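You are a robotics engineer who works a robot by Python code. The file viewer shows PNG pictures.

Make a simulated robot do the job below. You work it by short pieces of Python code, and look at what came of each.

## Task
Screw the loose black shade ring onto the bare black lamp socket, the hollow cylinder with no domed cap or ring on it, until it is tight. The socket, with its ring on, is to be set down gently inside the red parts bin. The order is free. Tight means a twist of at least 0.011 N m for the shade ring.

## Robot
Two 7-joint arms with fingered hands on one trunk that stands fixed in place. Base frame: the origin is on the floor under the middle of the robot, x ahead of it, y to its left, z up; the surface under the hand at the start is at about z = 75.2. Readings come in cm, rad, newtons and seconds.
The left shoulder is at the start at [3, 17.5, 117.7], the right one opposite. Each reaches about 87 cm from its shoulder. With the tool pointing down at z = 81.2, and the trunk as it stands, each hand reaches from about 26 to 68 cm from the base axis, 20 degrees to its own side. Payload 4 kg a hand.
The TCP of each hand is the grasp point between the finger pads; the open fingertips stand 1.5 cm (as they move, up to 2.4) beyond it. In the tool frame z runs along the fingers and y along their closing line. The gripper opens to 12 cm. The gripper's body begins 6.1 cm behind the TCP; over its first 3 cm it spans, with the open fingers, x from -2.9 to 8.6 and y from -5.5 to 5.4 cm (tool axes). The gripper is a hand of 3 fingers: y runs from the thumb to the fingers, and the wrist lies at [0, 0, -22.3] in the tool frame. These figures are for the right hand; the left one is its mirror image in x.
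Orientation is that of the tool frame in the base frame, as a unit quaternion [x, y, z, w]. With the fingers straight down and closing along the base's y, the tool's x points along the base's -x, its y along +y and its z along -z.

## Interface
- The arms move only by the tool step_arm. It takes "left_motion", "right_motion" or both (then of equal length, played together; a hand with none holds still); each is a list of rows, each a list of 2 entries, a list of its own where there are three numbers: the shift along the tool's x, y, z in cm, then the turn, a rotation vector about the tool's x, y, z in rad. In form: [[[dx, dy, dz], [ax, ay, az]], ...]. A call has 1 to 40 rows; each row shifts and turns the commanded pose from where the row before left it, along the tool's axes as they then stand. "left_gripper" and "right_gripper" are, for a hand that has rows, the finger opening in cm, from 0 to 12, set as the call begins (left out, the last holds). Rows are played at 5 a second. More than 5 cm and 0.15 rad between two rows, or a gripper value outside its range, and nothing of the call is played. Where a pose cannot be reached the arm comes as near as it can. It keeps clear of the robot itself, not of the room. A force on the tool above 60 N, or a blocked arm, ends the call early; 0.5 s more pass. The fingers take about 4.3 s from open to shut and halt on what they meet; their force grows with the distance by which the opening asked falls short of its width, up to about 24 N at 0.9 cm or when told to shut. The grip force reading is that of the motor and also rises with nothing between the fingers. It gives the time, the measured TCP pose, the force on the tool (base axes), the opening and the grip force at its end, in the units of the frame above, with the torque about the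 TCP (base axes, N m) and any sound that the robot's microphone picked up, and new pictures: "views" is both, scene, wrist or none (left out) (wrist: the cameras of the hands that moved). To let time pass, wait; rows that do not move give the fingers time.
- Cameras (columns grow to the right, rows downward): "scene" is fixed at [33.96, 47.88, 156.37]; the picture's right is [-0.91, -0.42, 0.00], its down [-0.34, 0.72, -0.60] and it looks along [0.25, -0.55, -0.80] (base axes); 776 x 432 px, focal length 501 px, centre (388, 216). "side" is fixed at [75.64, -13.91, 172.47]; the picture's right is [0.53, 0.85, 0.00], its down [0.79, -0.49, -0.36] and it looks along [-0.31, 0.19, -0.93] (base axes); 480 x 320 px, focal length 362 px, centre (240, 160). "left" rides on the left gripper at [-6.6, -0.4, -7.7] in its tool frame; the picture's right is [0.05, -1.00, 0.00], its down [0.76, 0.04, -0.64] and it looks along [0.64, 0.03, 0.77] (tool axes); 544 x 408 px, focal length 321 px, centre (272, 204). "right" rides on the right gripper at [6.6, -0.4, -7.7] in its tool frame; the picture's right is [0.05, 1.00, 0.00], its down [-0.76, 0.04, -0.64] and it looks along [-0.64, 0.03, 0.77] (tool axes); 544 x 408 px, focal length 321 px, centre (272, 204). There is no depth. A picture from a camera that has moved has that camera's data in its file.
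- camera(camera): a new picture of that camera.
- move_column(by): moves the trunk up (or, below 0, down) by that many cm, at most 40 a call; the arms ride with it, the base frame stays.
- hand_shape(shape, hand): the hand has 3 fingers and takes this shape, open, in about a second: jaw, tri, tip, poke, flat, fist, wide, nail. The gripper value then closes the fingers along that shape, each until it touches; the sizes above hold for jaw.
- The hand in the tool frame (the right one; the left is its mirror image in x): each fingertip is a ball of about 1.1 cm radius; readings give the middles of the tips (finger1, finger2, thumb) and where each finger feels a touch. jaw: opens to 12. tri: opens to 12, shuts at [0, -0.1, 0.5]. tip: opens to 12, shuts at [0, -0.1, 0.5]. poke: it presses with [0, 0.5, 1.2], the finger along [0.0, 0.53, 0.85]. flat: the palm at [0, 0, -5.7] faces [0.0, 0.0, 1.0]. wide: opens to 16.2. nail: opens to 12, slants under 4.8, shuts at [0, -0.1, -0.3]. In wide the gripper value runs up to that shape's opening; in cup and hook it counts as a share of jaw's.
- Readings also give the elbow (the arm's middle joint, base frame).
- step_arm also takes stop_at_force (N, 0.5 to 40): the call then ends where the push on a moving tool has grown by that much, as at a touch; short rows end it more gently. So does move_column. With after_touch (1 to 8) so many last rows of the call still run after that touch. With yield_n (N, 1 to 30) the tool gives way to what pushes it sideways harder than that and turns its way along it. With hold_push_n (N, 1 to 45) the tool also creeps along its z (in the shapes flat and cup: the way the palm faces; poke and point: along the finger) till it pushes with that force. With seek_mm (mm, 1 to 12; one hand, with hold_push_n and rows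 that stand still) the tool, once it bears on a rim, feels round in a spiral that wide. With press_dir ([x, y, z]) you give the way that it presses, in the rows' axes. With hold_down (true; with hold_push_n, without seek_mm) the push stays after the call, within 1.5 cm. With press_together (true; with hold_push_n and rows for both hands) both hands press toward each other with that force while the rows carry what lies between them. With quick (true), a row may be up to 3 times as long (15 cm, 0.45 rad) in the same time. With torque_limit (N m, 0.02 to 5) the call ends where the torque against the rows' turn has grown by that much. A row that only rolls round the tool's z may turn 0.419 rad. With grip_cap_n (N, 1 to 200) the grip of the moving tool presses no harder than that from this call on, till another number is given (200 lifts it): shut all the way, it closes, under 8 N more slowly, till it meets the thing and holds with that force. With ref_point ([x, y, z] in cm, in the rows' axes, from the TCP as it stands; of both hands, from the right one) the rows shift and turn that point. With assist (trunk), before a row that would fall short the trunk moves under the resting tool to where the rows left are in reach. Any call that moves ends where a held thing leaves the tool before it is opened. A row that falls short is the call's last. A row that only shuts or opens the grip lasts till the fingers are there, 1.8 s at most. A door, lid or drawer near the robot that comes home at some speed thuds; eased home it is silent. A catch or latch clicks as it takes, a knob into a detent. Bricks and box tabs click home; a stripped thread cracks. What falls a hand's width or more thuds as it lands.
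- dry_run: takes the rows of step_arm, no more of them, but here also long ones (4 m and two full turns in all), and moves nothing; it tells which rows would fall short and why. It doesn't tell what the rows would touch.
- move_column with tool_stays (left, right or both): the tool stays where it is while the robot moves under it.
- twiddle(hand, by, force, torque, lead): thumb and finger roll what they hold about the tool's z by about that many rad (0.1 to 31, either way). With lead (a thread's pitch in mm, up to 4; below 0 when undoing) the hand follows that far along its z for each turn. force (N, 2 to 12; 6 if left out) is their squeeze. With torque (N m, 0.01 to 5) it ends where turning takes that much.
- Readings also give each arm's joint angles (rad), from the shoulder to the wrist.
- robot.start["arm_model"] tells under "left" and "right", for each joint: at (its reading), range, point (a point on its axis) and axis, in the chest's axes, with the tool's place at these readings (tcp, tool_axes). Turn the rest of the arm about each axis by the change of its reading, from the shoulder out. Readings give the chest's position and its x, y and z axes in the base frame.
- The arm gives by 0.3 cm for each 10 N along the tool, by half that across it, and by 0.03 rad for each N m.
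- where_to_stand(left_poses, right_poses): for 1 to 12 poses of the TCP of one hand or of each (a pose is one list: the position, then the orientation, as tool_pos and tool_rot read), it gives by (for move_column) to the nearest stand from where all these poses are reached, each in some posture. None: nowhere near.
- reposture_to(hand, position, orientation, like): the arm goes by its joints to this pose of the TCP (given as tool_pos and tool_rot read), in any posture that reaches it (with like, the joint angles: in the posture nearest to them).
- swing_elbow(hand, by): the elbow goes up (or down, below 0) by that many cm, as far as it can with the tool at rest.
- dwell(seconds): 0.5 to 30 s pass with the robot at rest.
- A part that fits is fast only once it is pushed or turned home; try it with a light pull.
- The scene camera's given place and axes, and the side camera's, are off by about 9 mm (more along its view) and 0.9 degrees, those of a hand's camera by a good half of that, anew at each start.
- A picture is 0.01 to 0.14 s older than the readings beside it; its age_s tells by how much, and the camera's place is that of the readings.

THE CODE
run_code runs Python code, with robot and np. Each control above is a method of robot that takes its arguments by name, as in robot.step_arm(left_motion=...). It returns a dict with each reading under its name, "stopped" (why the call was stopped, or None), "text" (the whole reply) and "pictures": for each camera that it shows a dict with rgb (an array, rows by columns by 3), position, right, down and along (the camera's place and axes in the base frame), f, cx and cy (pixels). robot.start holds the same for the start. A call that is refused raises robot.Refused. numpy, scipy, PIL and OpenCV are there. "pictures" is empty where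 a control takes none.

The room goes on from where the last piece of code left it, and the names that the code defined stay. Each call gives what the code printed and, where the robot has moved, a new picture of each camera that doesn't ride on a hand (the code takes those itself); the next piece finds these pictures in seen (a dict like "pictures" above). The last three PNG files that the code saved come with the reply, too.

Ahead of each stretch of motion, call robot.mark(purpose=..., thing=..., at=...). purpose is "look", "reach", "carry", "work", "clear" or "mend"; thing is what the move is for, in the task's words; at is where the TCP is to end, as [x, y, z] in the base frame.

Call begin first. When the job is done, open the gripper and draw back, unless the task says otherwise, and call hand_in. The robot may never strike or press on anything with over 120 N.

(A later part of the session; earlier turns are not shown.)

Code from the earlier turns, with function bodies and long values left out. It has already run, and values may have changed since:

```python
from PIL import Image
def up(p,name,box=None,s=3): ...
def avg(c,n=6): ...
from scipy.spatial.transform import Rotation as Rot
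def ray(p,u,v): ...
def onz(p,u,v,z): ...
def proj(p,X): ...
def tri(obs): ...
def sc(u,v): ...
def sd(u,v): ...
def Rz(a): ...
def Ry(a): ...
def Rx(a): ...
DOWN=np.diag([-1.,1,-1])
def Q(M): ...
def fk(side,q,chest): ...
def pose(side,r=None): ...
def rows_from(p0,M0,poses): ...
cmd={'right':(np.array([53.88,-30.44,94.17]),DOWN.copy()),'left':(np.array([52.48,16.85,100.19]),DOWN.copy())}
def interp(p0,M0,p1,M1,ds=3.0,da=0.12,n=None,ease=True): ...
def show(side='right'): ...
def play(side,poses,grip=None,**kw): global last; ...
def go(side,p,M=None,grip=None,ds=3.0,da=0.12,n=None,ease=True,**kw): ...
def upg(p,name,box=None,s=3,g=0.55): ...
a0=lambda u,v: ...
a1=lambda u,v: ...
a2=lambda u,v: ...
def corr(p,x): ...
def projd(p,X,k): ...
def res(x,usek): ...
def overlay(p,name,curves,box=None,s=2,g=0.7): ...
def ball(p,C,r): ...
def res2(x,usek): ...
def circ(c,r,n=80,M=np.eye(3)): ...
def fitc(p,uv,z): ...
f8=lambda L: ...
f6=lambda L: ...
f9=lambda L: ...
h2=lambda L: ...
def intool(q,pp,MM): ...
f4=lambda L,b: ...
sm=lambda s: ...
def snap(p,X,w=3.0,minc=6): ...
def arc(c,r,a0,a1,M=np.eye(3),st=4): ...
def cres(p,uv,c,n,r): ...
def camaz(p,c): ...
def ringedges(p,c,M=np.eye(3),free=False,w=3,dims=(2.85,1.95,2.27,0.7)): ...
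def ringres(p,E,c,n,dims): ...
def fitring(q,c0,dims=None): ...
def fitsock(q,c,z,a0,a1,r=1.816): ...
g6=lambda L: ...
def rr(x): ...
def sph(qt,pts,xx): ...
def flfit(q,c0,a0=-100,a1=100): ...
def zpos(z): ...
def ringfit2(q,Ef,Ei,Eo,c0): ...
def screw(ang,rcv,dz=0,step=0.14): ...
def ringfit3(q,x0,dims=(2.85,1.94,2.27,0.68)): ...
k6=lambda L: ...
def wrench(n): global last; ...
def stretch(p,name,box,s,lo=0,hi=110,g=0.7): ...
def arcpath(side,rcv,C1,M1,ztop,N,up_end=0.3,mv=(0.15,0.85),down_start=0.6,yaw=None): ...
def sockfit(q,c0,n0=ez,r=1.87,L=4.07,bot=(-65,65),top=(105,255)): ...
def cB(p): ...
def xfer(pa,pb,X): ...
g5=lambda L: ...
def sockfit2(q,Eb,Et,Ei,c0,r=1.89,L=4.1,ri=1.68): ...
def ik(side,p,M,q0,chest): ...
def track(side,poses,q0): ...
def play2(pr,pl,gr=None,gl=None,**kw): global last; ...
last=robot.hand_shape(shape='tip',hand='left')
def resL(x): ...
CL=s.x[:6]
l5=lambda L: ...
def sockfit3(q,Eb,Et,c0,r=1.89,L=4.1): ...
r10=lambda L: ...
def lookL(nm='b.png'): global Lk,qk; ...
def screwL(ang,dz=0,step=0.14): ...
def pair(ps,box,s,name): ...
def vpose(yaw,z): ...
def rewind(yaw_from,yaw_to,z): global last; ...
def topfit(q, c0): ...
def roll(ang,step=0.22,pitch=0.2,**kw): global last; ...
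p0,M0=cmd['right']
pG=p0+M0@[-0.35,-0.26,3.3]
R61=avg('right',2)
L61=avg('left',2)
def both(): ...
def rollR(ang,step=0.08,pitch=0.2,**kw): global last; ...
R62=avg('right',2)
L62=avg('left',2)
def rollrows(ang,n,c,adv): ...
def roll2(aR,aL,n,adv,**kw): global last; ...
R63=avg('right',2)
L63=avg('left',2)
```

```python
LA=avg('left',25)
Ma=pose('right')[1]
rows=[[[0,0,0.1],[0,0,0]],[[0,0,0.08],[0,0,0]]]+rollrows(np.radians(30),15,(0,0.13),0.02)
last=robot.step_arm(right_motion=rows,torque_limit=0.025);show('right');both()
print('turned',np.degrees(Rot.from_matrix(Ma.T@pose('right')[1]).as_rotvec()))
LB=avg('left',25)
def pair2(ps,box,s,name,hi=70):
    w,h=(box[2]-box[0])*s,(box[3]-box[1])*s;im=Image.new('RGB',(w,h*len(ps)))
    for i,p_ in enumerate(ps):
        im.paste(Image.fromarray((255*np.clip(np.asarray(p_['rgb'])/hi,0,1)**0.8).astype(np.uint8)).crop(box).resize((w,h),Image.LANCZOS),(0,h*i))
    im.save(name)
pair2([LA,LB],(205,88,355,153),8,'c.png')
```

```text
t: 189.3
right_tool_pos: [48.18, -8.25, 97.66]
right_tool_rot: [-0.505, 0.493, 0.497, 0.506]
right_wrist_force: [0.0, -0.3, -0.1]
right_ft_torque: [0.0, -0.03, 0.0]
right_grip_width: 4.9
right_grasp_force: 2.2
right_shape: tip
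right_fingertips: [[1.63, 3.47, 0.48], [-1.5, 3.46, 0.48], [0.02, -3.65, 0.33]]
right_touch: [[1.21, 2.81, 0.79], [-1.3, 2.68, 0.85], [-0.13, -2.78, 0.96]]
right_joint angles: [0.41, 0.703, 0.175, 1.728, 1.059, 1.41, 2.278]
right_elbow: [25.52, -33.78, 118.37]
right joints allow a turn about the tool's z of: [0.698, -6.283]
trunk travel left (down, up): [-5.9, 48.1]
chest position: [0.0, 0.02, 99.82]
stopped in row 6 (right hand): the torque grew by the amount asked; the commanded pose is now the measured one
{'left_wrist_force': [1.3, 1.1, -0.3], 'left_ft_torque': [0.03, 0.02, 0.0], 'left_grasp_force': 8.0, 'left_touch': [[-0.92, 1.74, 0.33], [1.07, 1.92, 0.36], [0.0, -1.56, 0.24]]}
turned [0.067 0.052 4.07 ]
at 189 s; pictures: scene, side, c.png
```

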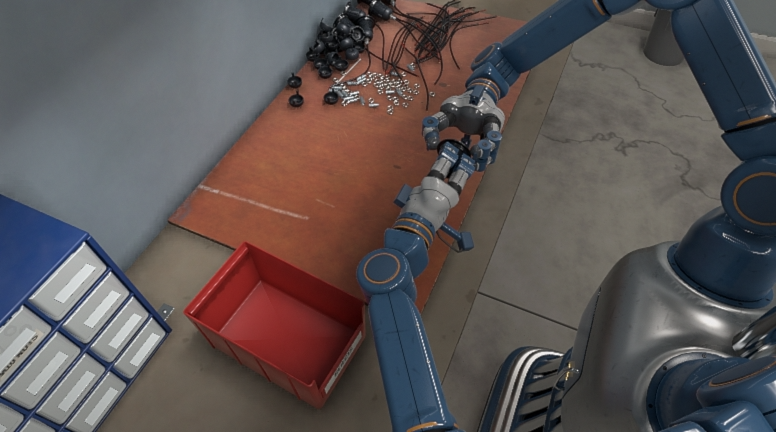

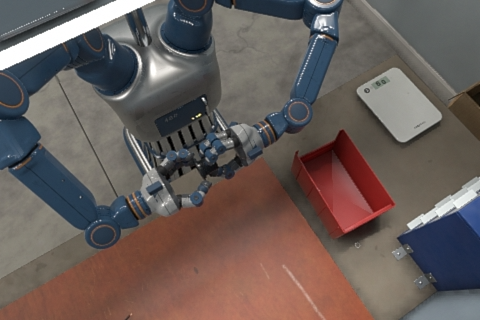

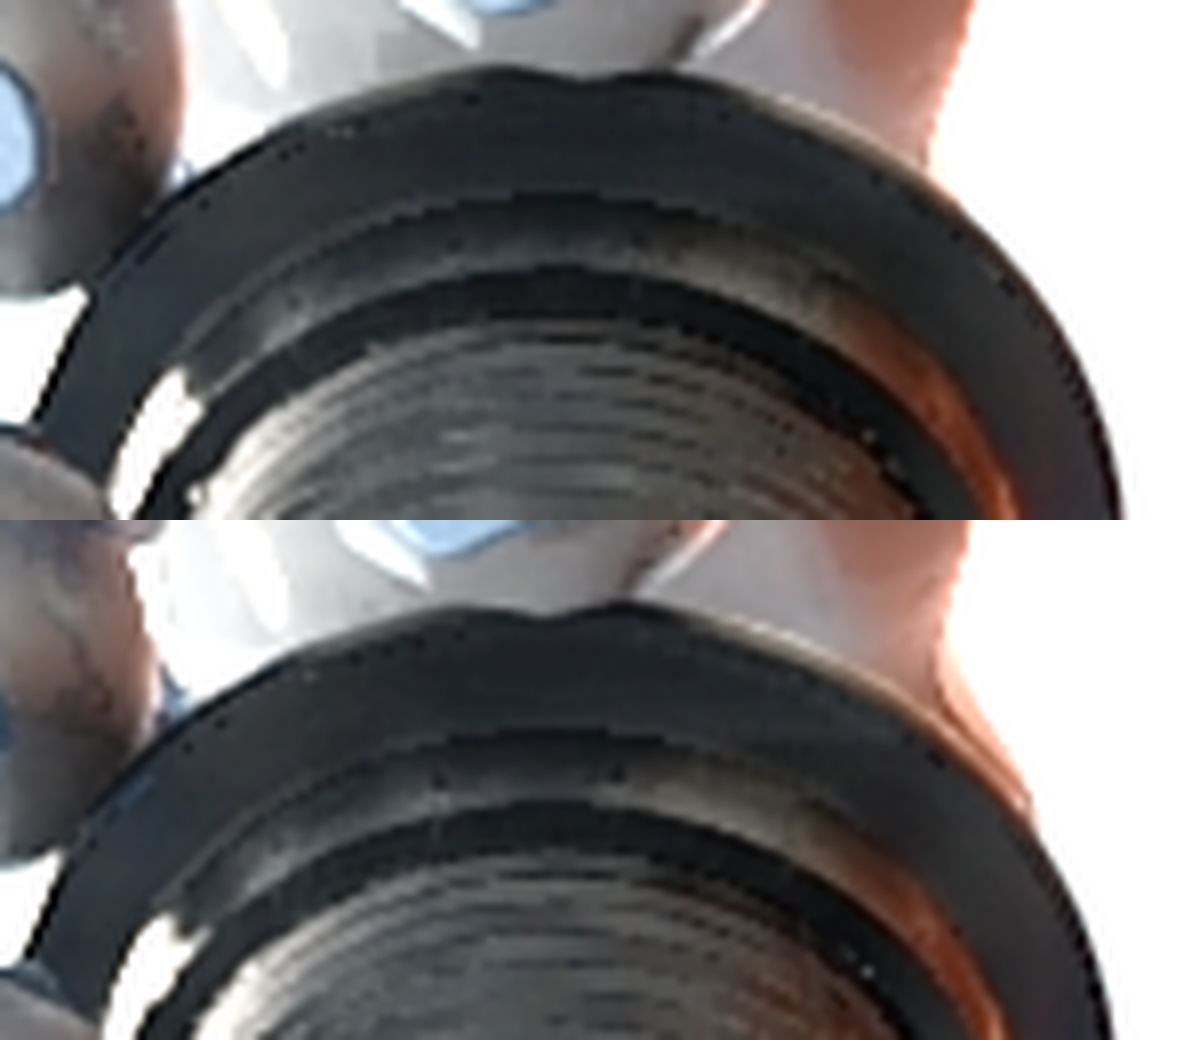

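```python
print(last['text'])
from PIL import Image
for c in ['scene','side','left']:
    r=robot.camera(camera=c)
    Image.fromarray(r['pictures'][c]['rgb']).save(f'/tmp/now_{c}.png')
```

```text
t: 189.3
left_tool_pos: [48.1, -4.1, 97.53]
left_tool_rot: [0.691, -0.154, 0.153, 0.69]
left_wrist_force: [1.3, 1.1, -0.3]
left_ft_torque: [0.03, 0.02, 0.0]
left_grip_width: 3.16
left_grasp_force: 8.0
left_shape: tip
left_fingertips: [[-1.35, 2.54, 0.39], [1.54, 2.49, 0.43], [0.02, -2.54, 0.31]]
left_touch: [[-0.92, 1.74, 0.33], [1.07, 1.92, 0.36], [0.0, -1.56, 0.24]]
left_joint angles: [0.826, 1.248, 1.218, 1.815, 0.201, 0.642, -2.22]
left_elbow: [26.99, 40.59, 101.29]
right_tool_pos: [48.18, -8.25, 97.66]
right_tool_rot: [-0.505, 0.493, 0.497, 0.506]
right_wrist_force: [0.0, -0.3, -0.1]
right_ft_torque: [0.0, -0.03, 0.0]
right_grip_width: 4.9
right_grasp_force: 2.2
right_shape: tip
right_fingertips: [[1.63, 3.47, 0.48], [-1.5, 3.46, 0.48], [0.02, -3.65, 0.33]]
right_touch: [[1.21, 2.81, 0.79], [-1.3, 2.68, 0.85], [-0.13, -2.78, 0.96]]
right_joint angles: [0.41, 0.703, 0.175, 1.728, 1.059, 1.41, 2.278]
right_elbow: [25.52, -33.78, 118.37]
right joints allow a turn about the tool's z of: [0.698, -6.283]
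trunk travel left (down, up): [-5.9, 48.1]
chest position: [0.0, 0.02, 99.82]
chest axes: [[1.0, 0.0, -0.0005], [0.0, 1.0, 0.0], [0.0005, 0.0, 1.0]]
stopped in row 6 (right hand): the torque grew by the amount asked; the commanded pose is now the measured one
at 189 s; pictures: now_scene.png, now_side.png, now_left.png
```

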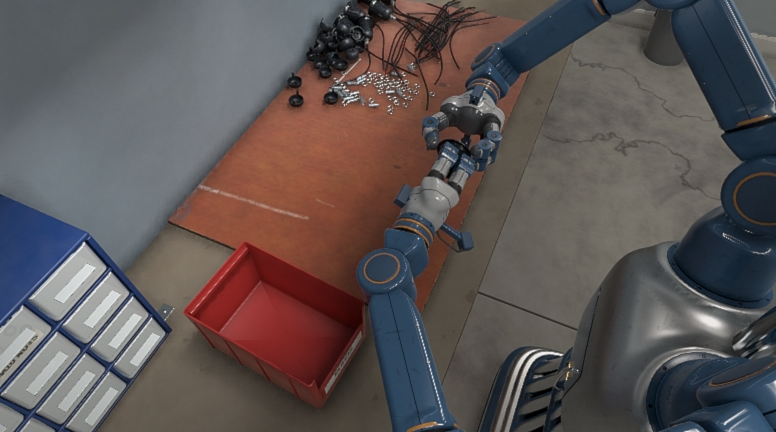

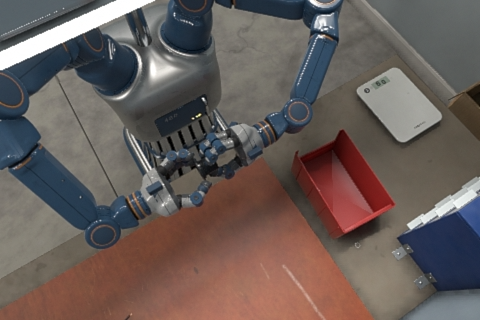

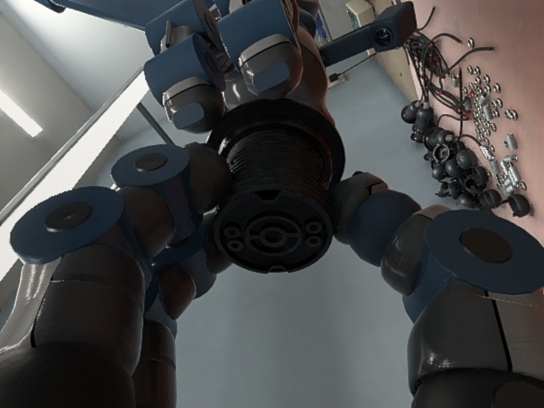

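```python
for s in ('left','right'): cmd[s]=pose(s)
pR,MR=cmd['right']
tgt=np.array([46.0,-26.0,99.0])
robot.mark(purpose='clear',thing='black shade ring',at=[float(v) for v in tgt])
play('right',[(pR,MR)],grip=7.5,grip_cap_n=10)
poses=[]
N=12
for i in range(1,N+1):
    s=sm(i/N)
    p=pR+np.array([0,(tgt-pR)[1]*s,0])+np.array([(tgt-pR)[0],0,(tgt-pR)[2]])*s**2.5
    poses.append((p,MR))
print(robot.dry_run(right_motion=rows_from(pR,MR,poses))['text'])
if last['right_grip_width']>6.5:
    play('right',poses,views='wrist')
    Image.fromarray(last['pictures']['right']['rgb']).save('/tmp/r_after.png')
```

```text
t: 190.6
right_tool_pos: [48.18, -8.22, 97.65]
right_tool_rot: [-0.505, 0.493, 0.497, 0.505]
right_wrist_force: [0.1, 0.1, 1.0]
right_mean force: [-0.05, -0.39, -0.36]
right_ft_torque: [-0.02, 0.04, -0.03]
right_grip_width: 7.42
right_grasp_force: 0.0
right_shape: tip
right_fingertips: [[1.66, 4.75, 0.55], [-1.46, 4.79, 0.48], [0.01, -4.9, 0.31]]
right_joint angles: [0.408, 0.703, 0.175, 1.728, 1.059, 1.408, 2.278]
right_elbow: [25.52, -33.78, 118.37]
right joints allow a turn about the tool's z of: [0.698, -6.283]
trunk travel left (down, up): [-5.9, 48.1]
chest position: [0.01, 0.02, 99.82]
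every row is in reach
right fingertips at the last pose, as now bent (base frame): [[41.2, -25.6, 97.4], [41.1, -25.6, 100.5], [50.8, -25.8, 99.2]]
t: 193.3
right_tool_pos: [45.87, -26.19, 99.08]
right_tool_rot: [-0.505, 0.494, 0.496, 0.505]
right_wrist_force: [-1.0, -0.3, -0.4]
right_ft_torque: [-0.01, -0.01, 0.0]
right_grip_width: 7.47
right_grasp_force: 0.1
right_shape: tip
right_fingertips: [[1.66, 4.75, 0.55], [-1.46, 4.79, 0.48], [0.01, -4.9, 0.31]]
right_joint angles: [0.642, 0.696, 0.068, 1.438, 0.908, 1.819, 2.379]
right_elbow: [22.5, -38.84, 116.62]
right joints allow a turn about the tool's z of: [0.698, -6.283]
trunk travel left (down, up): [-5.9, 48.1]
chest position: [0.01, 0.01, 99.82]
at 193 s; pictures: scene, side, r_after.png
```

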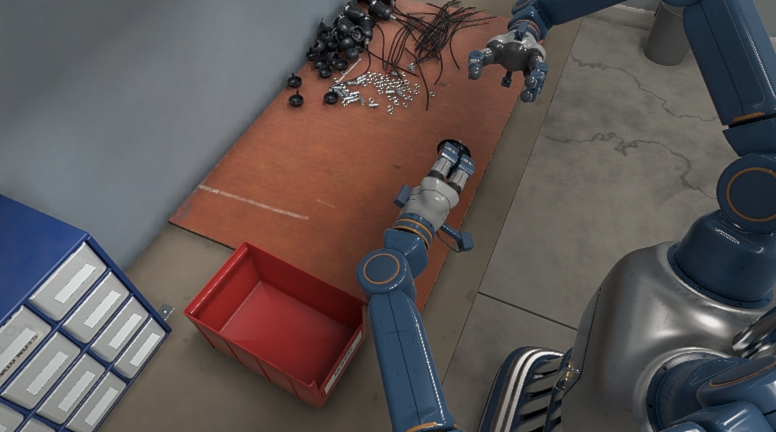

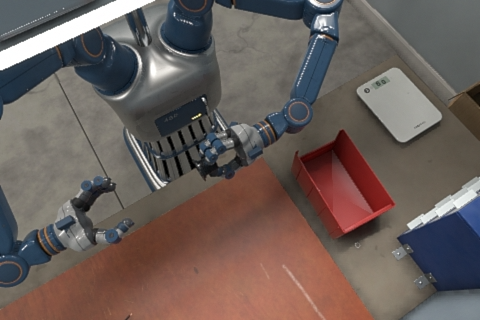

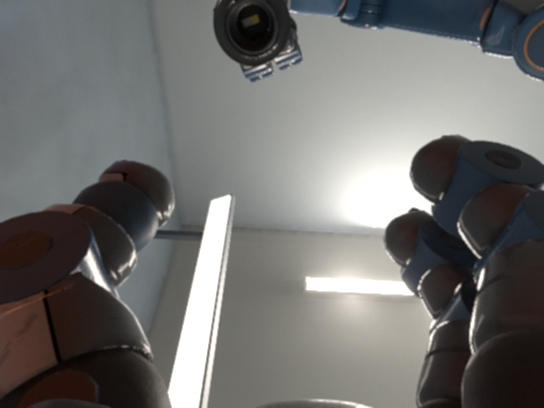

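```python
a=avg('right',6); b=avg('left',6)
upg(a,'/tmp/z_r.png',(195,0,325,100),7)
upg(b,'/tmp/z_l.png',(180,80,380,290),4)
pL,ML=cmd['left']
for yaw in (-185,-180):
    M1=Rz(np.radians(yaw))@DOWN
    for x in (60,62,64):
        print(yaw,x,robot.dry_run(left_motion=rows_from(pL,ML,[((x,23.6,95),M1),((x,23.6,79),M1)]))['text'])
```

```text
-185 60 every row is in reach
left fingertips at the last pose, as now bent (base frame): [[58.1, 21.2, 78.4], [61.1, 20.9, 78.5], [60.1, 26.2, 78.6]]
-185 62 every row is in reach
left fingertips at the last pose, as now bent (base frame): [[60.1, 21.2, 78.4], [63.1, 20.9, 78.5], [62.1, 26.2, 78.6]]
-185 64 every row is in reach
left fingertips at the last pose, as now bent (base frame): [[62.1, 21.2, 78.4], [65.1, 20.9, 78.5], [64.1, 26.2, 78.6]]
-180 60 every row is in reach
left fingertips at the last pose, as now bent (base frame): [[58.3, 21.1, 78.4], [61.3, 21.0, 78.5], [59.8, 26.2, 78.6]]
-180 62 every row is in reach
left fingertips at the last pose, as now bent (base frame): [[60.3, 21.1, 78.4], [63.3, 21.0, 78.5], [61.8, 26.2, 78.6]]
-180 64 every row is in reach
left fingertips at the last pose, as now bent (base frame): [[62.3, 21.1, 78.4], [65.3, 21.0, 78.5], [63.8, 26.2, 78.6]]
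at 193 s; pictures: scene, side, z_r.png, z_l.png
```

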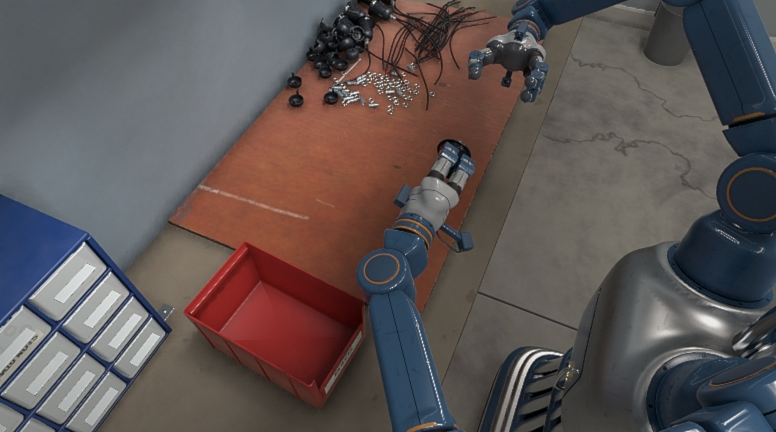

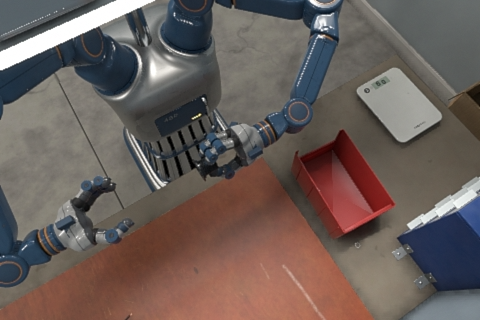

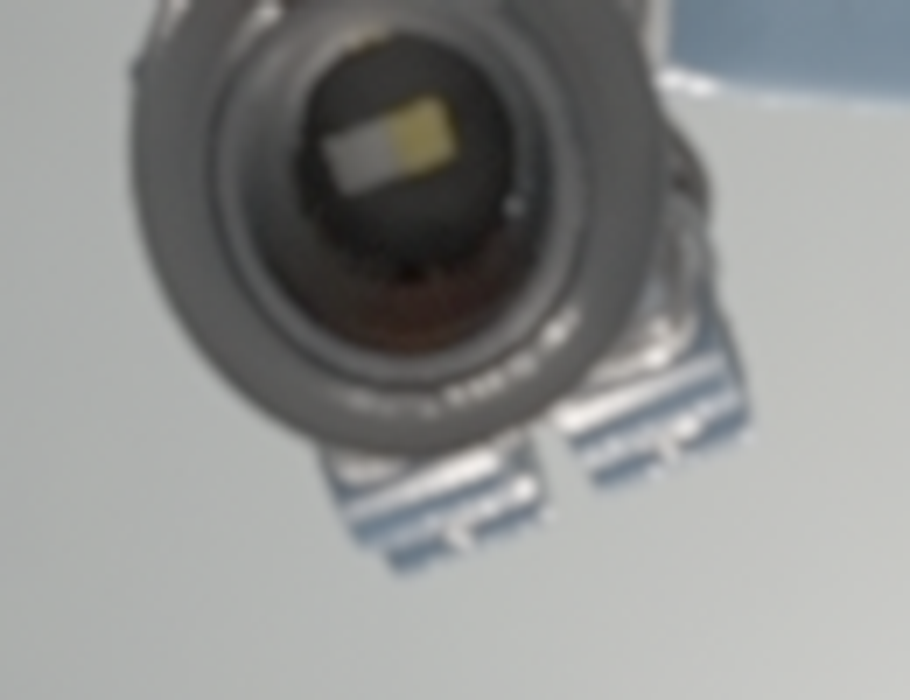

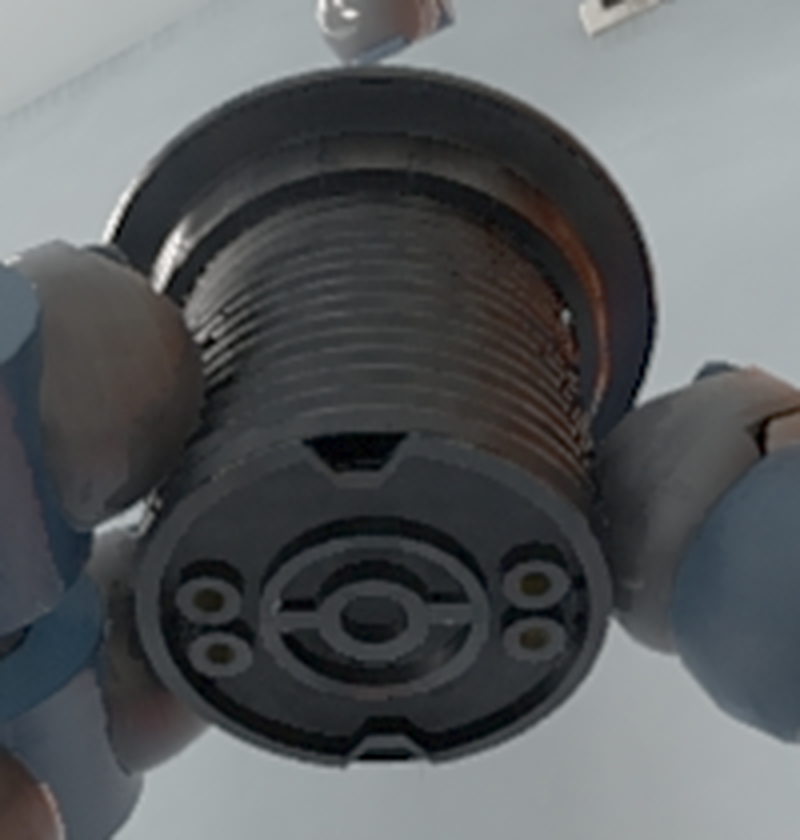

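```python
cmd['left']=pose('left')
pL,ML=cmd['left']
MB=Rz(np.radians(-184.5))@DOWN
P1=np.array([63.5,23.4,92.5])
rv=Rot.from_matrix(ML.T@MB).as_rotvec(); print(np.linalg.norm(rv))
N=22; poses=[]
for i in range(1,N+1):
    s=i/N
    p=pL.copy(); p[:2]+=(P1-pL)[:2]*sm(s/0.92); p[2]+=(P1[2]-pL[2])*sm((s-0.45)/0.55)
    poses.append((p,ML@Rot.from_rotvec(rv*sm(s/0.92)).as_matrix()))
rows=rows_from(pL,ML,poses)
print(max(np.linalg.norm(r[0]) for r in rows),max(np.linalg.norm(r[1]) for r in rows))
d=robot.dry_run(left_motion=rows)['text'];print(d)
if d.startswith('every row'):
    robot.mark(purpose='carry',thing='lamp socket with its shade ring',at=[63.5,23.4,79.2])
    play('left',poses,views='wrist')
    Image.fromarray(last['pictures']['left']['rgb']).save('/tmp/l_bin.png')
```

```text
1.6024803780241703
2.3334593199239864 0.11849681542954629
every row is in reach
left fingertips at the last pose, as now bent (base frame): [[61.7, 21.0, 92.0], [64.7, 20.7, 92.1], [63.6, 26.0, 92.2]]
t: 198.0
left_tool_pos: [63.49, 23.33, 92.46]
left_tool_rot: [0.999, -0.04, 0.001, -0.002]
left_wrist_force: [0.0, 1.0, -0.5]
left_ft_torque: [-0.03, -0.01, -0.01]
left_grip_width: 3.07
left_grasp_force: 10.2
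left_shape: tip
left_fingertips: [[-1.55, 2.53, 0.41], [1.57, 2.55, 0.51], [-0.01, -2.62, 0.25]]
left_touch: [[-1.02, 1.84, 0.47], [0.99, 1.92, 0.41], [-0.01, -1.63, 0.3]]
left_joint angles: [0.122, 0.983, 0.346, 0.717, -0.639, 1.513, -1.52]
left_elbow: [32.64, 25.09, 113.67]
left joints allow a turn about the tool's z of: [1.571, -4.712]
trunk travel left (down, up): [-5.9, 48.1]
chest position: [0.02, 0.02, 99.82]
at 198 s; pictures: scene, side, l_bin.png
```

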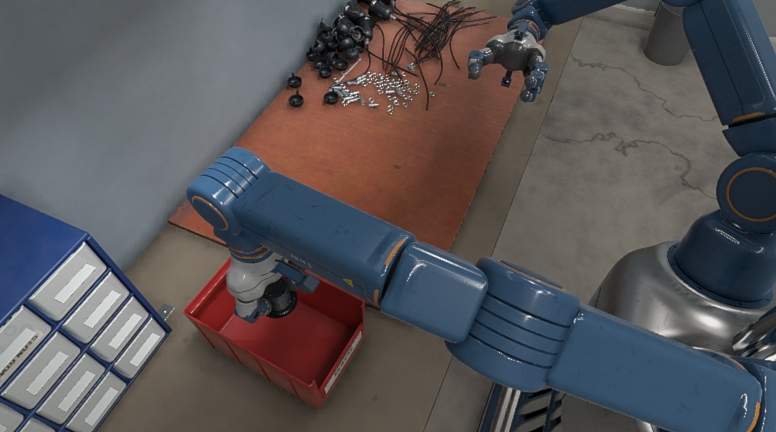

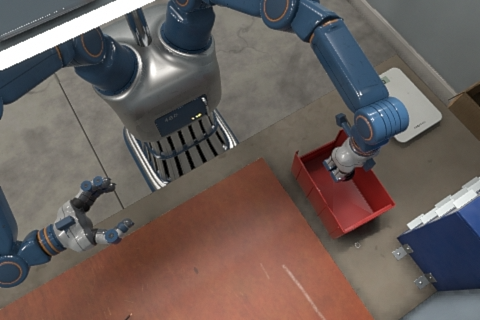

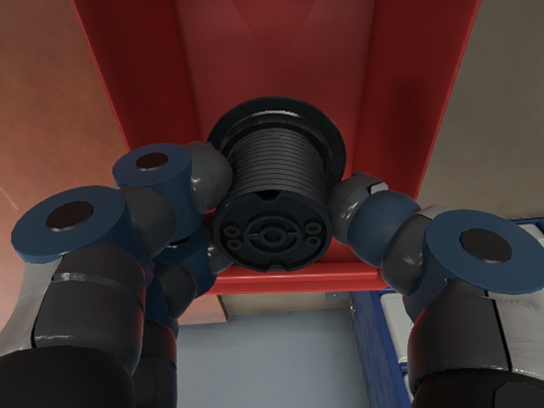

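```python
pb=corr(last['pictures']['left'],CL)
for nm,(u,v) in dict(Rrim1=(73,0),Rrim2=(128,147),Lrim1=(480,0),Lrim2=(417,197),far1=(215,293),far2=(385,290)).items():
    print(nm,onz(pb,u,v,86.1).round(2))
for nm,(u,v) in dict(Rfl1=(176,0),Rfl2=(202,130),Lfl1=(375,0),Lfl2=(354,160)).items():
    print(nm,onz(pb,u,v,75.3).round(2))
for x in (63.5,):
    print(robot.dry_run(left_motion=rows_from(*cmd['left'],[((x,23.4,z),MB) for z in (89,85,82,79,78)]))['text'])
```

```text
Rrim1 [57.17 16.69 86.1 ]
Rrim2 [63.29 16.08 86.1 ]
Lrim1 [59.28 31.59 86.1 ]
Lrim2 [68.61 30.66 86.1 ]
far1 [75.79 17.22 86.1 ]
far2 [77.3  29.62 86.1 ]
Rfl1 [58.74 17.6  75.3 ]
Rfl2 [68.01 16.69 75.3 ]
Lfl1 [60.57 30.53 75.3 ]
Lfl2 [72.86 29.44 75.3 ]
every row is in reach
left fingertips at the last pose, as now bent (base frame): [[61.7, 21.0, 77.6], [64.7, 20.7, 77.5], [63.6, 26.0, 77.8]]
at 198 s; pictures: scene, side
```

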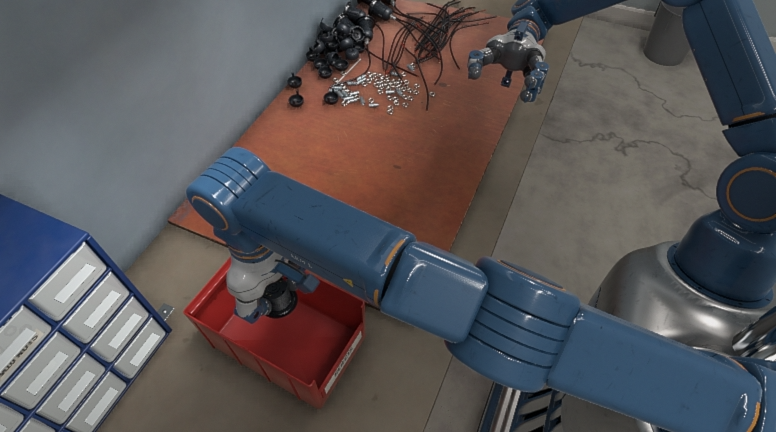

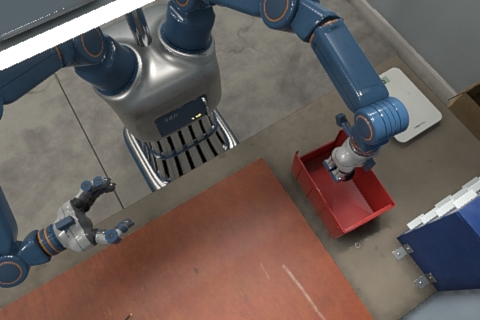

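```python
p,M=pose('left')
def tool_on_x(pic,u,v,x):
    o,d=ray(pic,u,v); o=M.T@(o-p); d=M.T@d
    return o+d*(x-o[0])/d[0]
for nm,u,v,x in [('f knuckle edge',10,237,-2.9),('f knuckle c',70,215,-2.9),('f dist c',152,160,-2.7),('th knuckle c',486,245,-1.4),('th edge',550,272,-1.4)]:
    print(nm,tool_on_x(pb,u,v,x).round(2))
```

```text
f knuckle edge [-2.9   5.21 -3.11]
f knuckle c [-2.9   4.28 -2.53]
f dist c [-2.7   3.27 -0.14]
th knuckle c [-1.4  -4.84 -2.53]
th edge [-1.4  -5.74 -3.35]
at 198 s; pictures: none, as the robot has not moved
```

```python
robot.mark(purpose='carry',thing='lamp socket with its shade ring',at=[63.5,23.45,79.1])
go('left',(63.5,23.45,80.6),MB,n=11)
if last['stopped'] is None:
    zs=list(np.arange(80.3,79.69,-0.3))+list(np.arange(79.55,78.2,-0.12))
    play('left',[((63.5,23.45,z),MB) for z in zs],stop_at_force=2.0,views='wrist')
    Image.fromarray(last['pictures']['left']['rgb']).save('/tmp/l_bin2.png')
```

```text
t: 200.9
left_tool_pos: [63.32, 23.55, 80.44]
left_tool_rot: [0.999, -0.04, 0.001, -0.002]
left_wrist_force: [0.2, -0.8, -0.6]
left_ft_torque: [0.02, -0.01, -0.01]
left_grip_width: 3.06
left_grasp_force: 10.3
left_shape: tip
left_fingertips: [[-1.55, 2.53, 0.41], [1.57, 2.55, 0.51], [0.02, -2.65, 0.31]]
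left_touch: [[-0.99, 1.85, 0.41], [0.91, 1.92, 0.38], [-0.03, -1.59, 0.23]]
left_joint angles: [0.202, 1.07, 0.305, 0.909, -0.661, 1.237, -1.464]
left_elbow: [33.39, 27.0, 109.88]
left joints allow a turn about the tool's z of: [1.571, -4.887]
trunk travel left (down, up): [-5.9, 48.1]
chest position: [0.01, 0.02, 99.82]
t: 204.2
left_tool_pos: [63.38, 23.34, 78.21]
left_tool_rot: [0.999, -0.04, 0.001, -0.002]
left_wrist_force: [0.1, -0.2, -0.5]
left_ft_torque: [0.02, -0.01, 0.02]
left_grip_width: 3.06
left_grasp_force: 10.1
left_shape: tip
left_fingertips: [[-1.55, 2.53, 0.41], [1.57, 2.55, 0.51], [0.02, -2.65, 0.31]]
left_touch: [[-0.97, 1.76, 0.41], [0.98, 1.87, 0.42], [0.07, -1.52, 0.35]]
left_joint angles: [0.209, 1.103, 0.295, 0.915, -0.668, 1.197, -1.459]
left_elbow: [34.17, 26.77, 108.96]
left joints allow a turn about the tool's z of: [1.571, -4.887]
trunk travel left (down, up): [-5.9, 48.1]
chest position: [0.02, 0.02, 99.82]
at 204 s; pictures: scene, side, l_bin2.png
```

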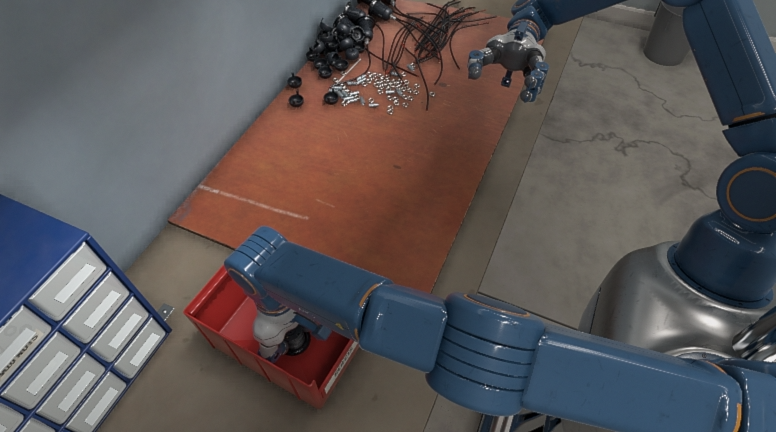

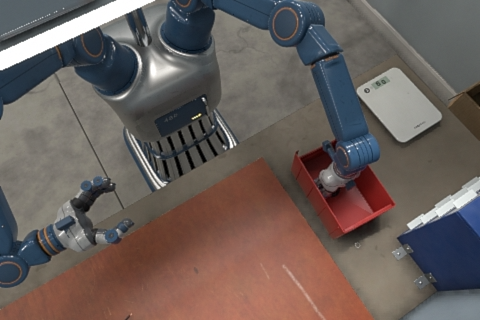

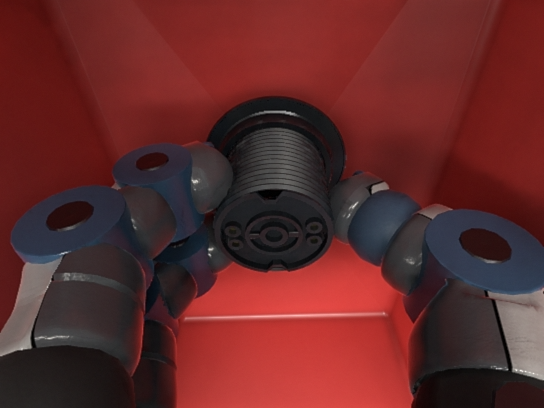

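```python
pc=corr(last['pictures']['left'],CL)
def yat(pic,a,b,z,x=62):
    A=onz(pic,*a,z);B=onz(pic,*b,z);return A[1]+(B[1]-A[1])*(x-A[0])/(B[0]-A[0])
for z in (75,74.5,74,73.5,73,72.5):
    w1=yat(pb,(375,0),(354,160),z)-yat(pb,(176,0),(202,130),z)
    w2=yat(pc,(500,0),(437,185),z)-yat(pc,(48,0),(113,150),z)
    print(z,round(w1,2),round(w2,2))
upg(pb,'/tmp/b1.png',(0,0,544,408),2); upg(pc,'/tmp/b2.png',(0,0,544,408),2)
```

```text
75 13.28 13.09
74.5 13.54 13.7
74 13.81 14.3
73.5 14.07 14.9
73 14.34 15.5
72.5 14.6 16.1
at 204 s; pictures: b1.png, b2.png
```

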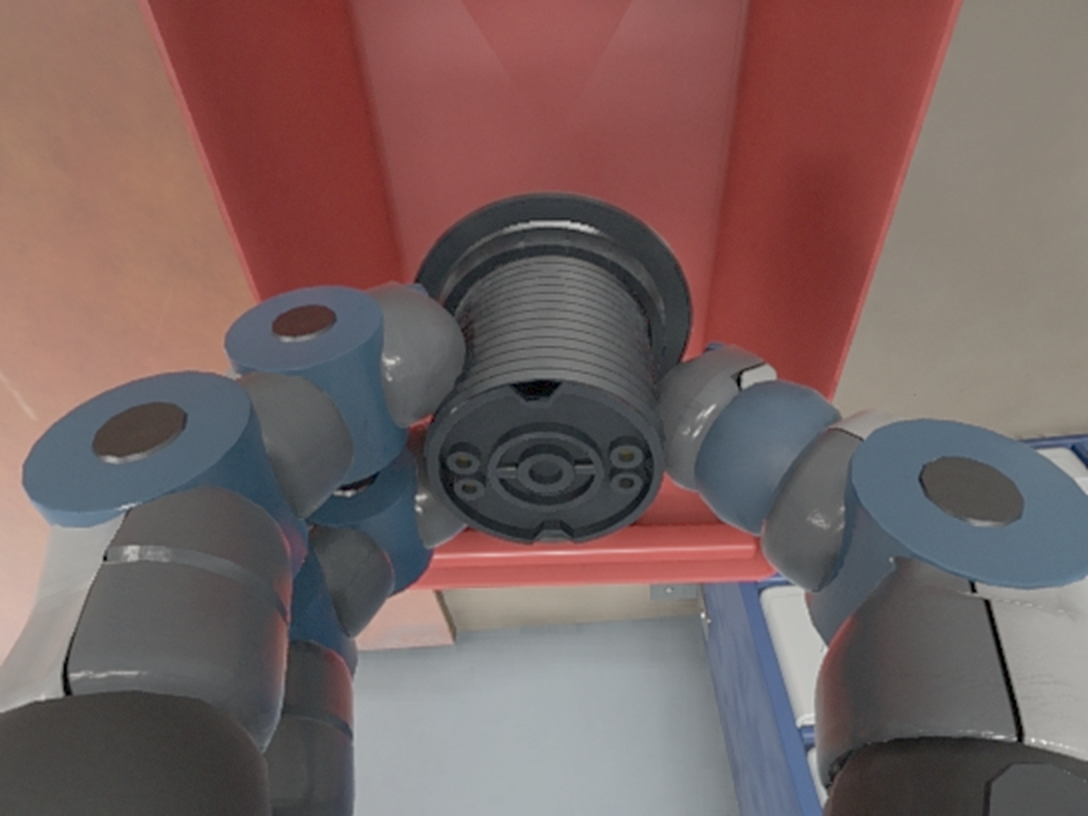

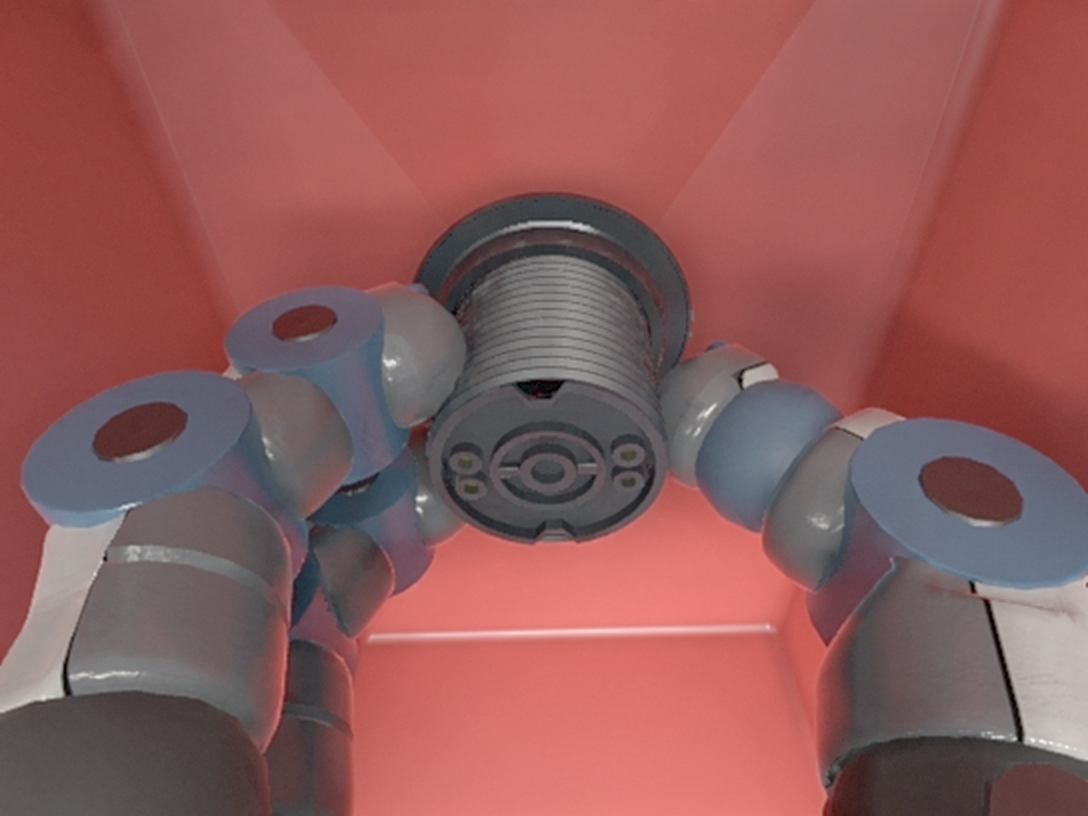

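```python
z0=cmd['left'][0][2]
robot.mark(purpose='carry',thing='lamp socket with its shade ring',at=[63.5,23.45,77.9])
play('left',[((63.5,23.45,z0-0.1*i),MB) for i in range(1,13)],stop_at_force=2.0,views='wrist')
Image.fromarray(last['pictures']['left']['rgb']).save('/tmp/l_bin3.png')
```

```text
t: 205.9
left_tool_pos: [63.43, 23.52, 77.93]
left_tool_rot: [0.999, -0.04, 0.001, -0.002]
left_wrist_force: [-0.1, -0.2, -1.5]
left_ft_torque: [0.01, -0.01, -0.01]
left_grip_width: 3.08
left_grasp_force: 9.9
left_shape: tip
left_fingertips: [[-1.55, 2.53, 0.41], [1.55, 2.47, 0.37], [0.02, -2.65, 0.31]]
left_touch: [[-0.94, 1.85, 0.37], [1.04, 1.84, 0.37], [0.03, -1.64, 0.35]]
left_joint angles: [0.211, 1.107, 0.293, 0.918, -0.668, 1.19, -1.457]
left_elbow: [33.84, 26.86, 109.16]
left joints allow a turn about the tool's z of: [1.571, -4.887]
trunk travel left (down, up): [-5.9, 48.1]
chest position: [0.0, 0.02, 99.82]
stopped in row 6 (left hand): the force on the tool changed by as much as was asked; the commanded pose now lies on the row's line, as far along as the tool got
at 206 s; pictures: scene, side, l_bin3.png
```

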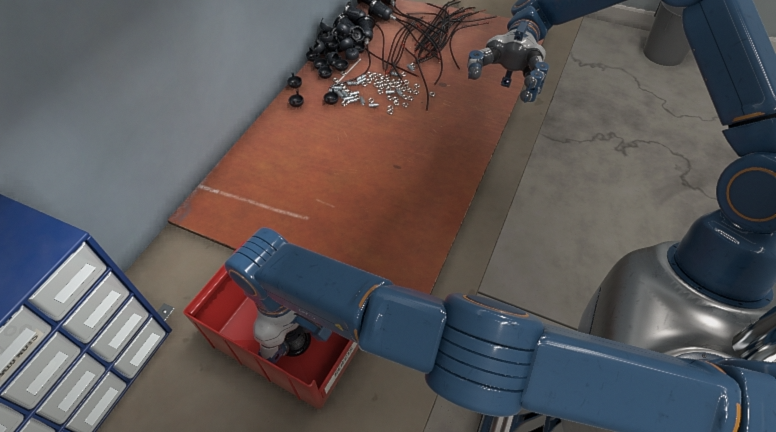

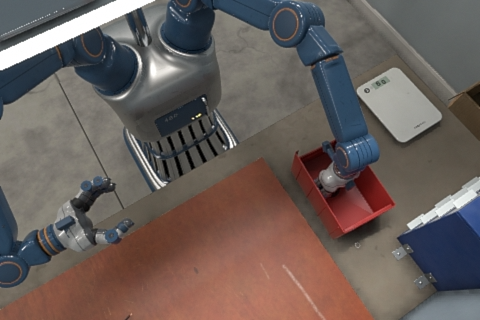

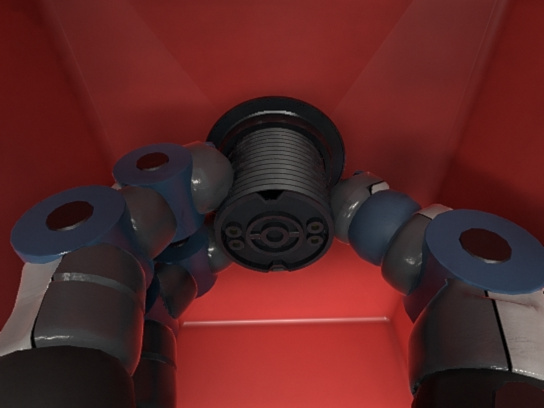

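```python
pd_=corr(last['pictures']['left'],CL)
r=robot.dwell(seconds=0.6)
print([l for l in r['text'].split('\n') if 'left' in l and ('force' in l or 'pos' in l or 'torque' in l)])
import cv2
def g(p): return cv2.cvtColor(np.asarray(p['rgb']).astype(np.uint8),cv2.COLOR_RGB2GRAY).astype(np.float32)
for nm,(x0,y0,x1,y1) in dict(top=(222,200,326,262),flange=(235,90,320,135)).items():
    for A,B in ((pb,pc),(pc,pd_)):
        W=np.eye(2,3,dtype=np.float32)
        try:
            cc,W=cv2.findTransformECC(g(A)[y0:y1,x0:x1],g(B)[y0:y1,x0:x1],W,cv2.MOTION_TRANSLATION); print(nm,round(cc,3),W[:,2])
        except Exception as e: print(nm,'fail')
for z in (75,74.5,74.25,74,73.5,73):
    w1=yat(pb,(316,0),(292,48),z,61)-yat(pb,(231,0),(258,45),z,61)
    w2=yat(pc,(407,0),(332,108),z,61)-yat(pc,(130,0),(223,108),z,61)
    print(z,round(w1,2),round(w2,2),onz(pc,285,316.5,z+0.1).round(2),onz(pd_,287,321,z+0.1).round(2))
```

```text
['left_tool_pos: [63.44, 23.52, 77.92]', 'left_wrist_force: [0.0, -0.5, -0.5]', 'left_mean force: [0.03, -0.06, -0.33]', 'left_ft_torque: [-0.01, -0.01, 0.01]', 'left_grasp_force: 9.5']
top 0.868 [ 0.851 -0.354]
top 0.977 [0.722 0.173]
flange 0.959 [-0.181 -0.265]
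flange 0.988 [-0.417 -0.009]
75 4.19 3.79 [74.36 22.68 75.1 ] [74.24 22.67 75.1 ]
74.5 4.38 4.24 [75.2 22.6 74.6] [75.1 22.6 74.6]
74.25 4.47 4.46 [75.62 22.56 74.35] [75.53 22.56 74.35]
74 4.56 4.69 [76.04 22.53 74.1 ] [75.96 22.53 74.1 ]
73.5 4.75 5.14 [76.87 22.45 73.6 ] [76.83 22.45 73.6 ]
73 4.94 5.6 [77.71 22.37 73.1 ] [77.69 22.38 73.1 ]
at 207 s; pictures: scene, side
```

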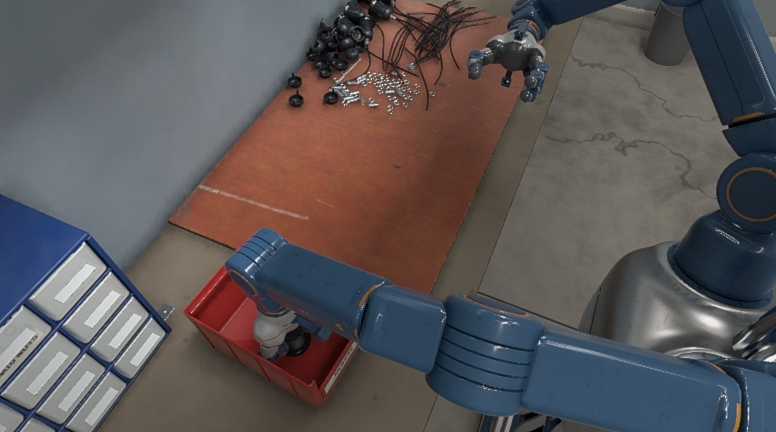

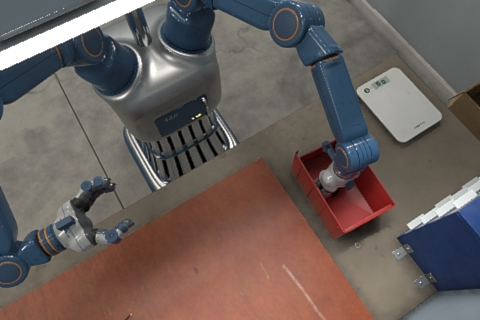

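```python
robot.mark(purpose='carry',thing='lamp socket with its shade ring',at=[63.45,23.5,77.83])
last=robot.step_arm(left_motion=[[[0,0,0.09],[0,0,0]],[[0,0,0],[0,0,0]],[[0,0,0],[0,0,0]],[[0,0,0],[0,0,0]]]); show('left')
```

```text
t: 207.9
left_tool_pos: [63.43, 23.42, 77.93]
left_tool_rot: [0.999, -0.04, 0.001, -0.002]
left_wrist_force: [-1.5, 0.2, 2.4]
left_mean force: [0.0, 0.24, 1.12]
left_ft_torque: [0.0, 0.03, 0.01]
left_grip_width: 3.08
left_grasp_force: 10.1
left_shape: tip
left_fingertips: [[-1.55, 2.53, 0.41], [1.55, 2.47, 0.37], [0.02, -2.65, 0.31]]
left_touch: [[-0.97, 1.83, 0.39], [1.0, 1.95, 0.45], [0.01, -1.73, 0.26]]
left_joint angles: [0.213, 1.108, 0.293, 0.918, -0.668, 1.189, -1.459]
left_elbow: [33.84, 26.86, 109.16]
left joints allow a turn about the tool's z of: [1.571, -4.887]
trunk travel left (down, up): [-5.9, 48.1]
chest position: [-0.02, 0.01, 99.82]
at 208 s; pictures: scene, side
```

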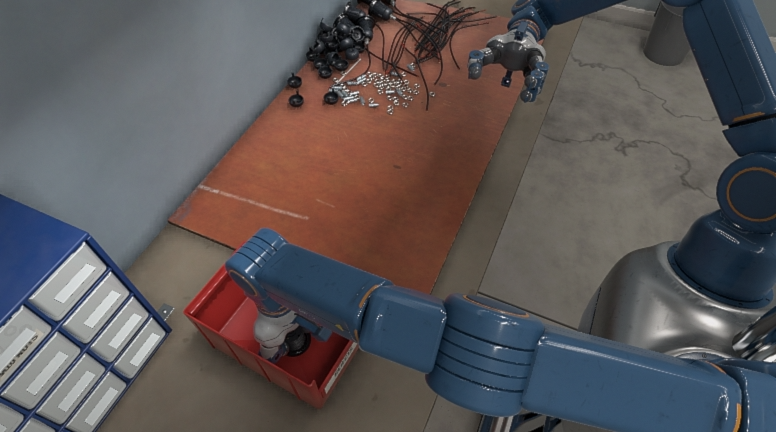

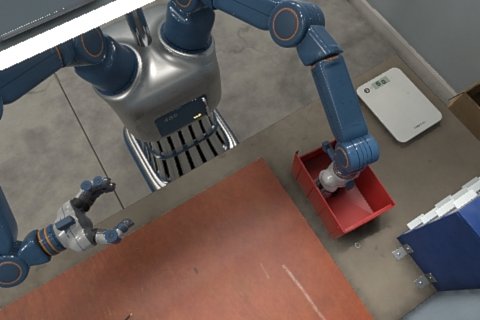

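```python
robot.mark(purpose='clear',thing='lamp socket with its shade ring',at=[47.0,25.0,101.0])
last=robot.step_arm(left_motion=[[[0,0,0],[0,0,0]]],left_gripper=4.4,views='wrist'); show('left')
Image.fromarray(last['pictures']['left']['rgb']).save('/tmp/l_open.png')
```

```text
t: 209.2
left_tool_pos: [63.39, 23.32, 77.67]
left_tool_rot: [0.999, -0.04, 0.001, -0.002]
left_wrist_force: [0.3, 0.4, 0.0]
left_mean force: [-0.22, 0.13, 1.53]
left_ft_torque: [0.01, 0.03, -0.02]
left_grip_width: 4.4
left_grasp_force: 0.1
left_shape: tip
left_fingertips: [[-1.44, 3.22, 0.36], [1.54, 3.21, 0.53], [0.01, -3.36, 0.26]]
left_joint angles: [0.213, 1.11, 0.291, 0.916, -0.668, 1.189, -1.457]
left_elbow: [33.64, 26.73, 108.79]
left joints allow a turn about the tool's z of: [1.571, -4.887]
trunk travel left (down, up): [-5.9, 48.1]
chest position: [0.01, 0.02, 99.82]
at 209 s; pictures: scene, side, l_open.png
```

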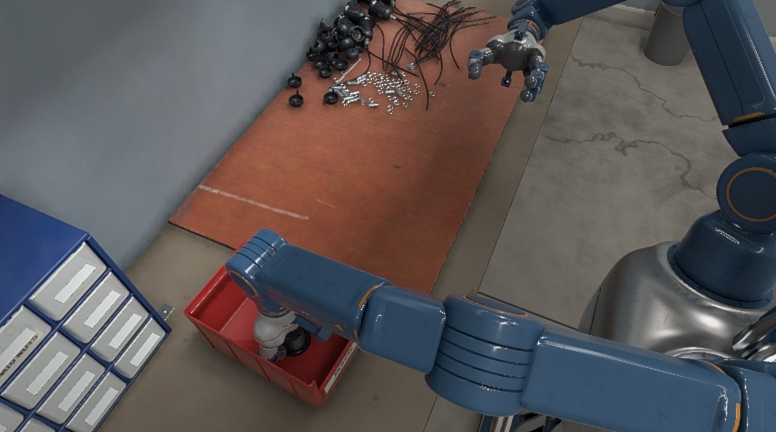

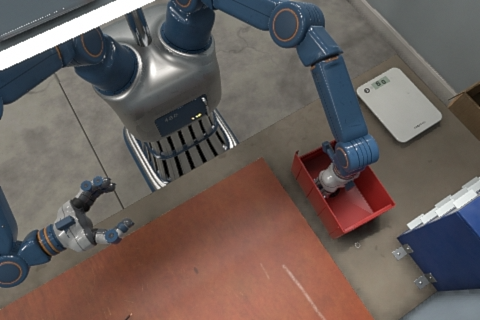

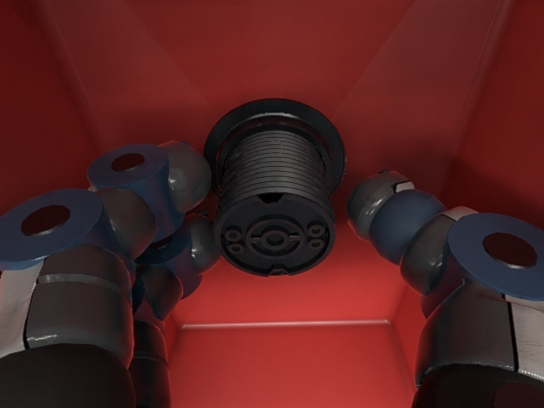

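```python
cmd['left']=(np.array([63.5,23.45,77.8]),MB)
p0=cmd['left'][0]; P2=np.array([50.0,24.0,99.0])
robot.mark(purpose='clear',thing='lamp socket with its shade ring',at=[50.0,24.0,99.0])
N=20;poses=[]
for i in range(1,N+1):
    s=i/N;p=p0.copy();p[2]+=(P2[2]-p0[2])*sm(s/0.85);p[:2]+=(P2-p0)[:2]*sm((s-0.46)/0.54);poses.append((p,MB))
print(np.array([q[0] for q in poses]).round(1))
d=robot.dry_run(left_motion=rows_from(*cmd['left'],poses))['text'];print(d)
if d.startswith('every row'):
    play('left',poses,views='wrist')
    Image.fromarray(last['pictures']['left']['rgb']).save('/tmp/l_end.png')
```

```text
[[63.5 23.4 78. ]
 [63.5 23.4 78.6]
 [63.5 23.4 79.5]
 [63.5 23.4 80.8]
 [63.5 23.4 82.2]
 [63.5 23.4 83.9]
 [63.5 23.4 85.6]
 [63.5 23.4 87.5]
 [63.5 23.4 89.3]
 [63.3 23.5 91.2]
 [62.5 23.5 92.9]
 [61.2 23.5 94.6]
 [59.7 23.6 96. ]
 [57.9 23.7 97.3]
 [56.  23.8 98.2]
 [54.2 23.8 98.8]
 [52.5 23.9 99. ]
 [51.2 24.  99. ]
 [50.3 24.  99. ]
 [50.  24.  99. ]]
every row is in reach
left fingertips at the last pose, as now bent (base frame): [[48.1, 20.9, 98.6], [51.1, 20.7, 98.5], [50.1, 27.4, 98.7]]
t: 213.4
left_tool_pos: [49.93, 23.99, 98.98]
left_tool_rot: [0.999, -0.04, 0.002, -0.002]
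left_wrist_force: [0.3, -0.3, 0.6]
left_ft_torque: [0.03, -0.02, -0.02]
left_grip_width: 4.47
left_grasp_force: 0.1
left_shape: tip
left_fingertips: [[-1.44, 3.22, 0.36], [1.49, 3.31, 0.5], [0.01, -3.36, 0.26]]
left_joint angles: [0.225, 0.429, 0.354, 1.492, -0.515, 1.314, -1.398]
left_elbow: [19.95, 29.9, 126.02]
left joints allow a turn about the tool's z of: [1.745, -5.585]
trunk travel left (down, up): [-5.9, 48.1]
chest position: [-0.01, 0.01, 99.82]
at 213 s; pictures: scene, side, l_end.png
```

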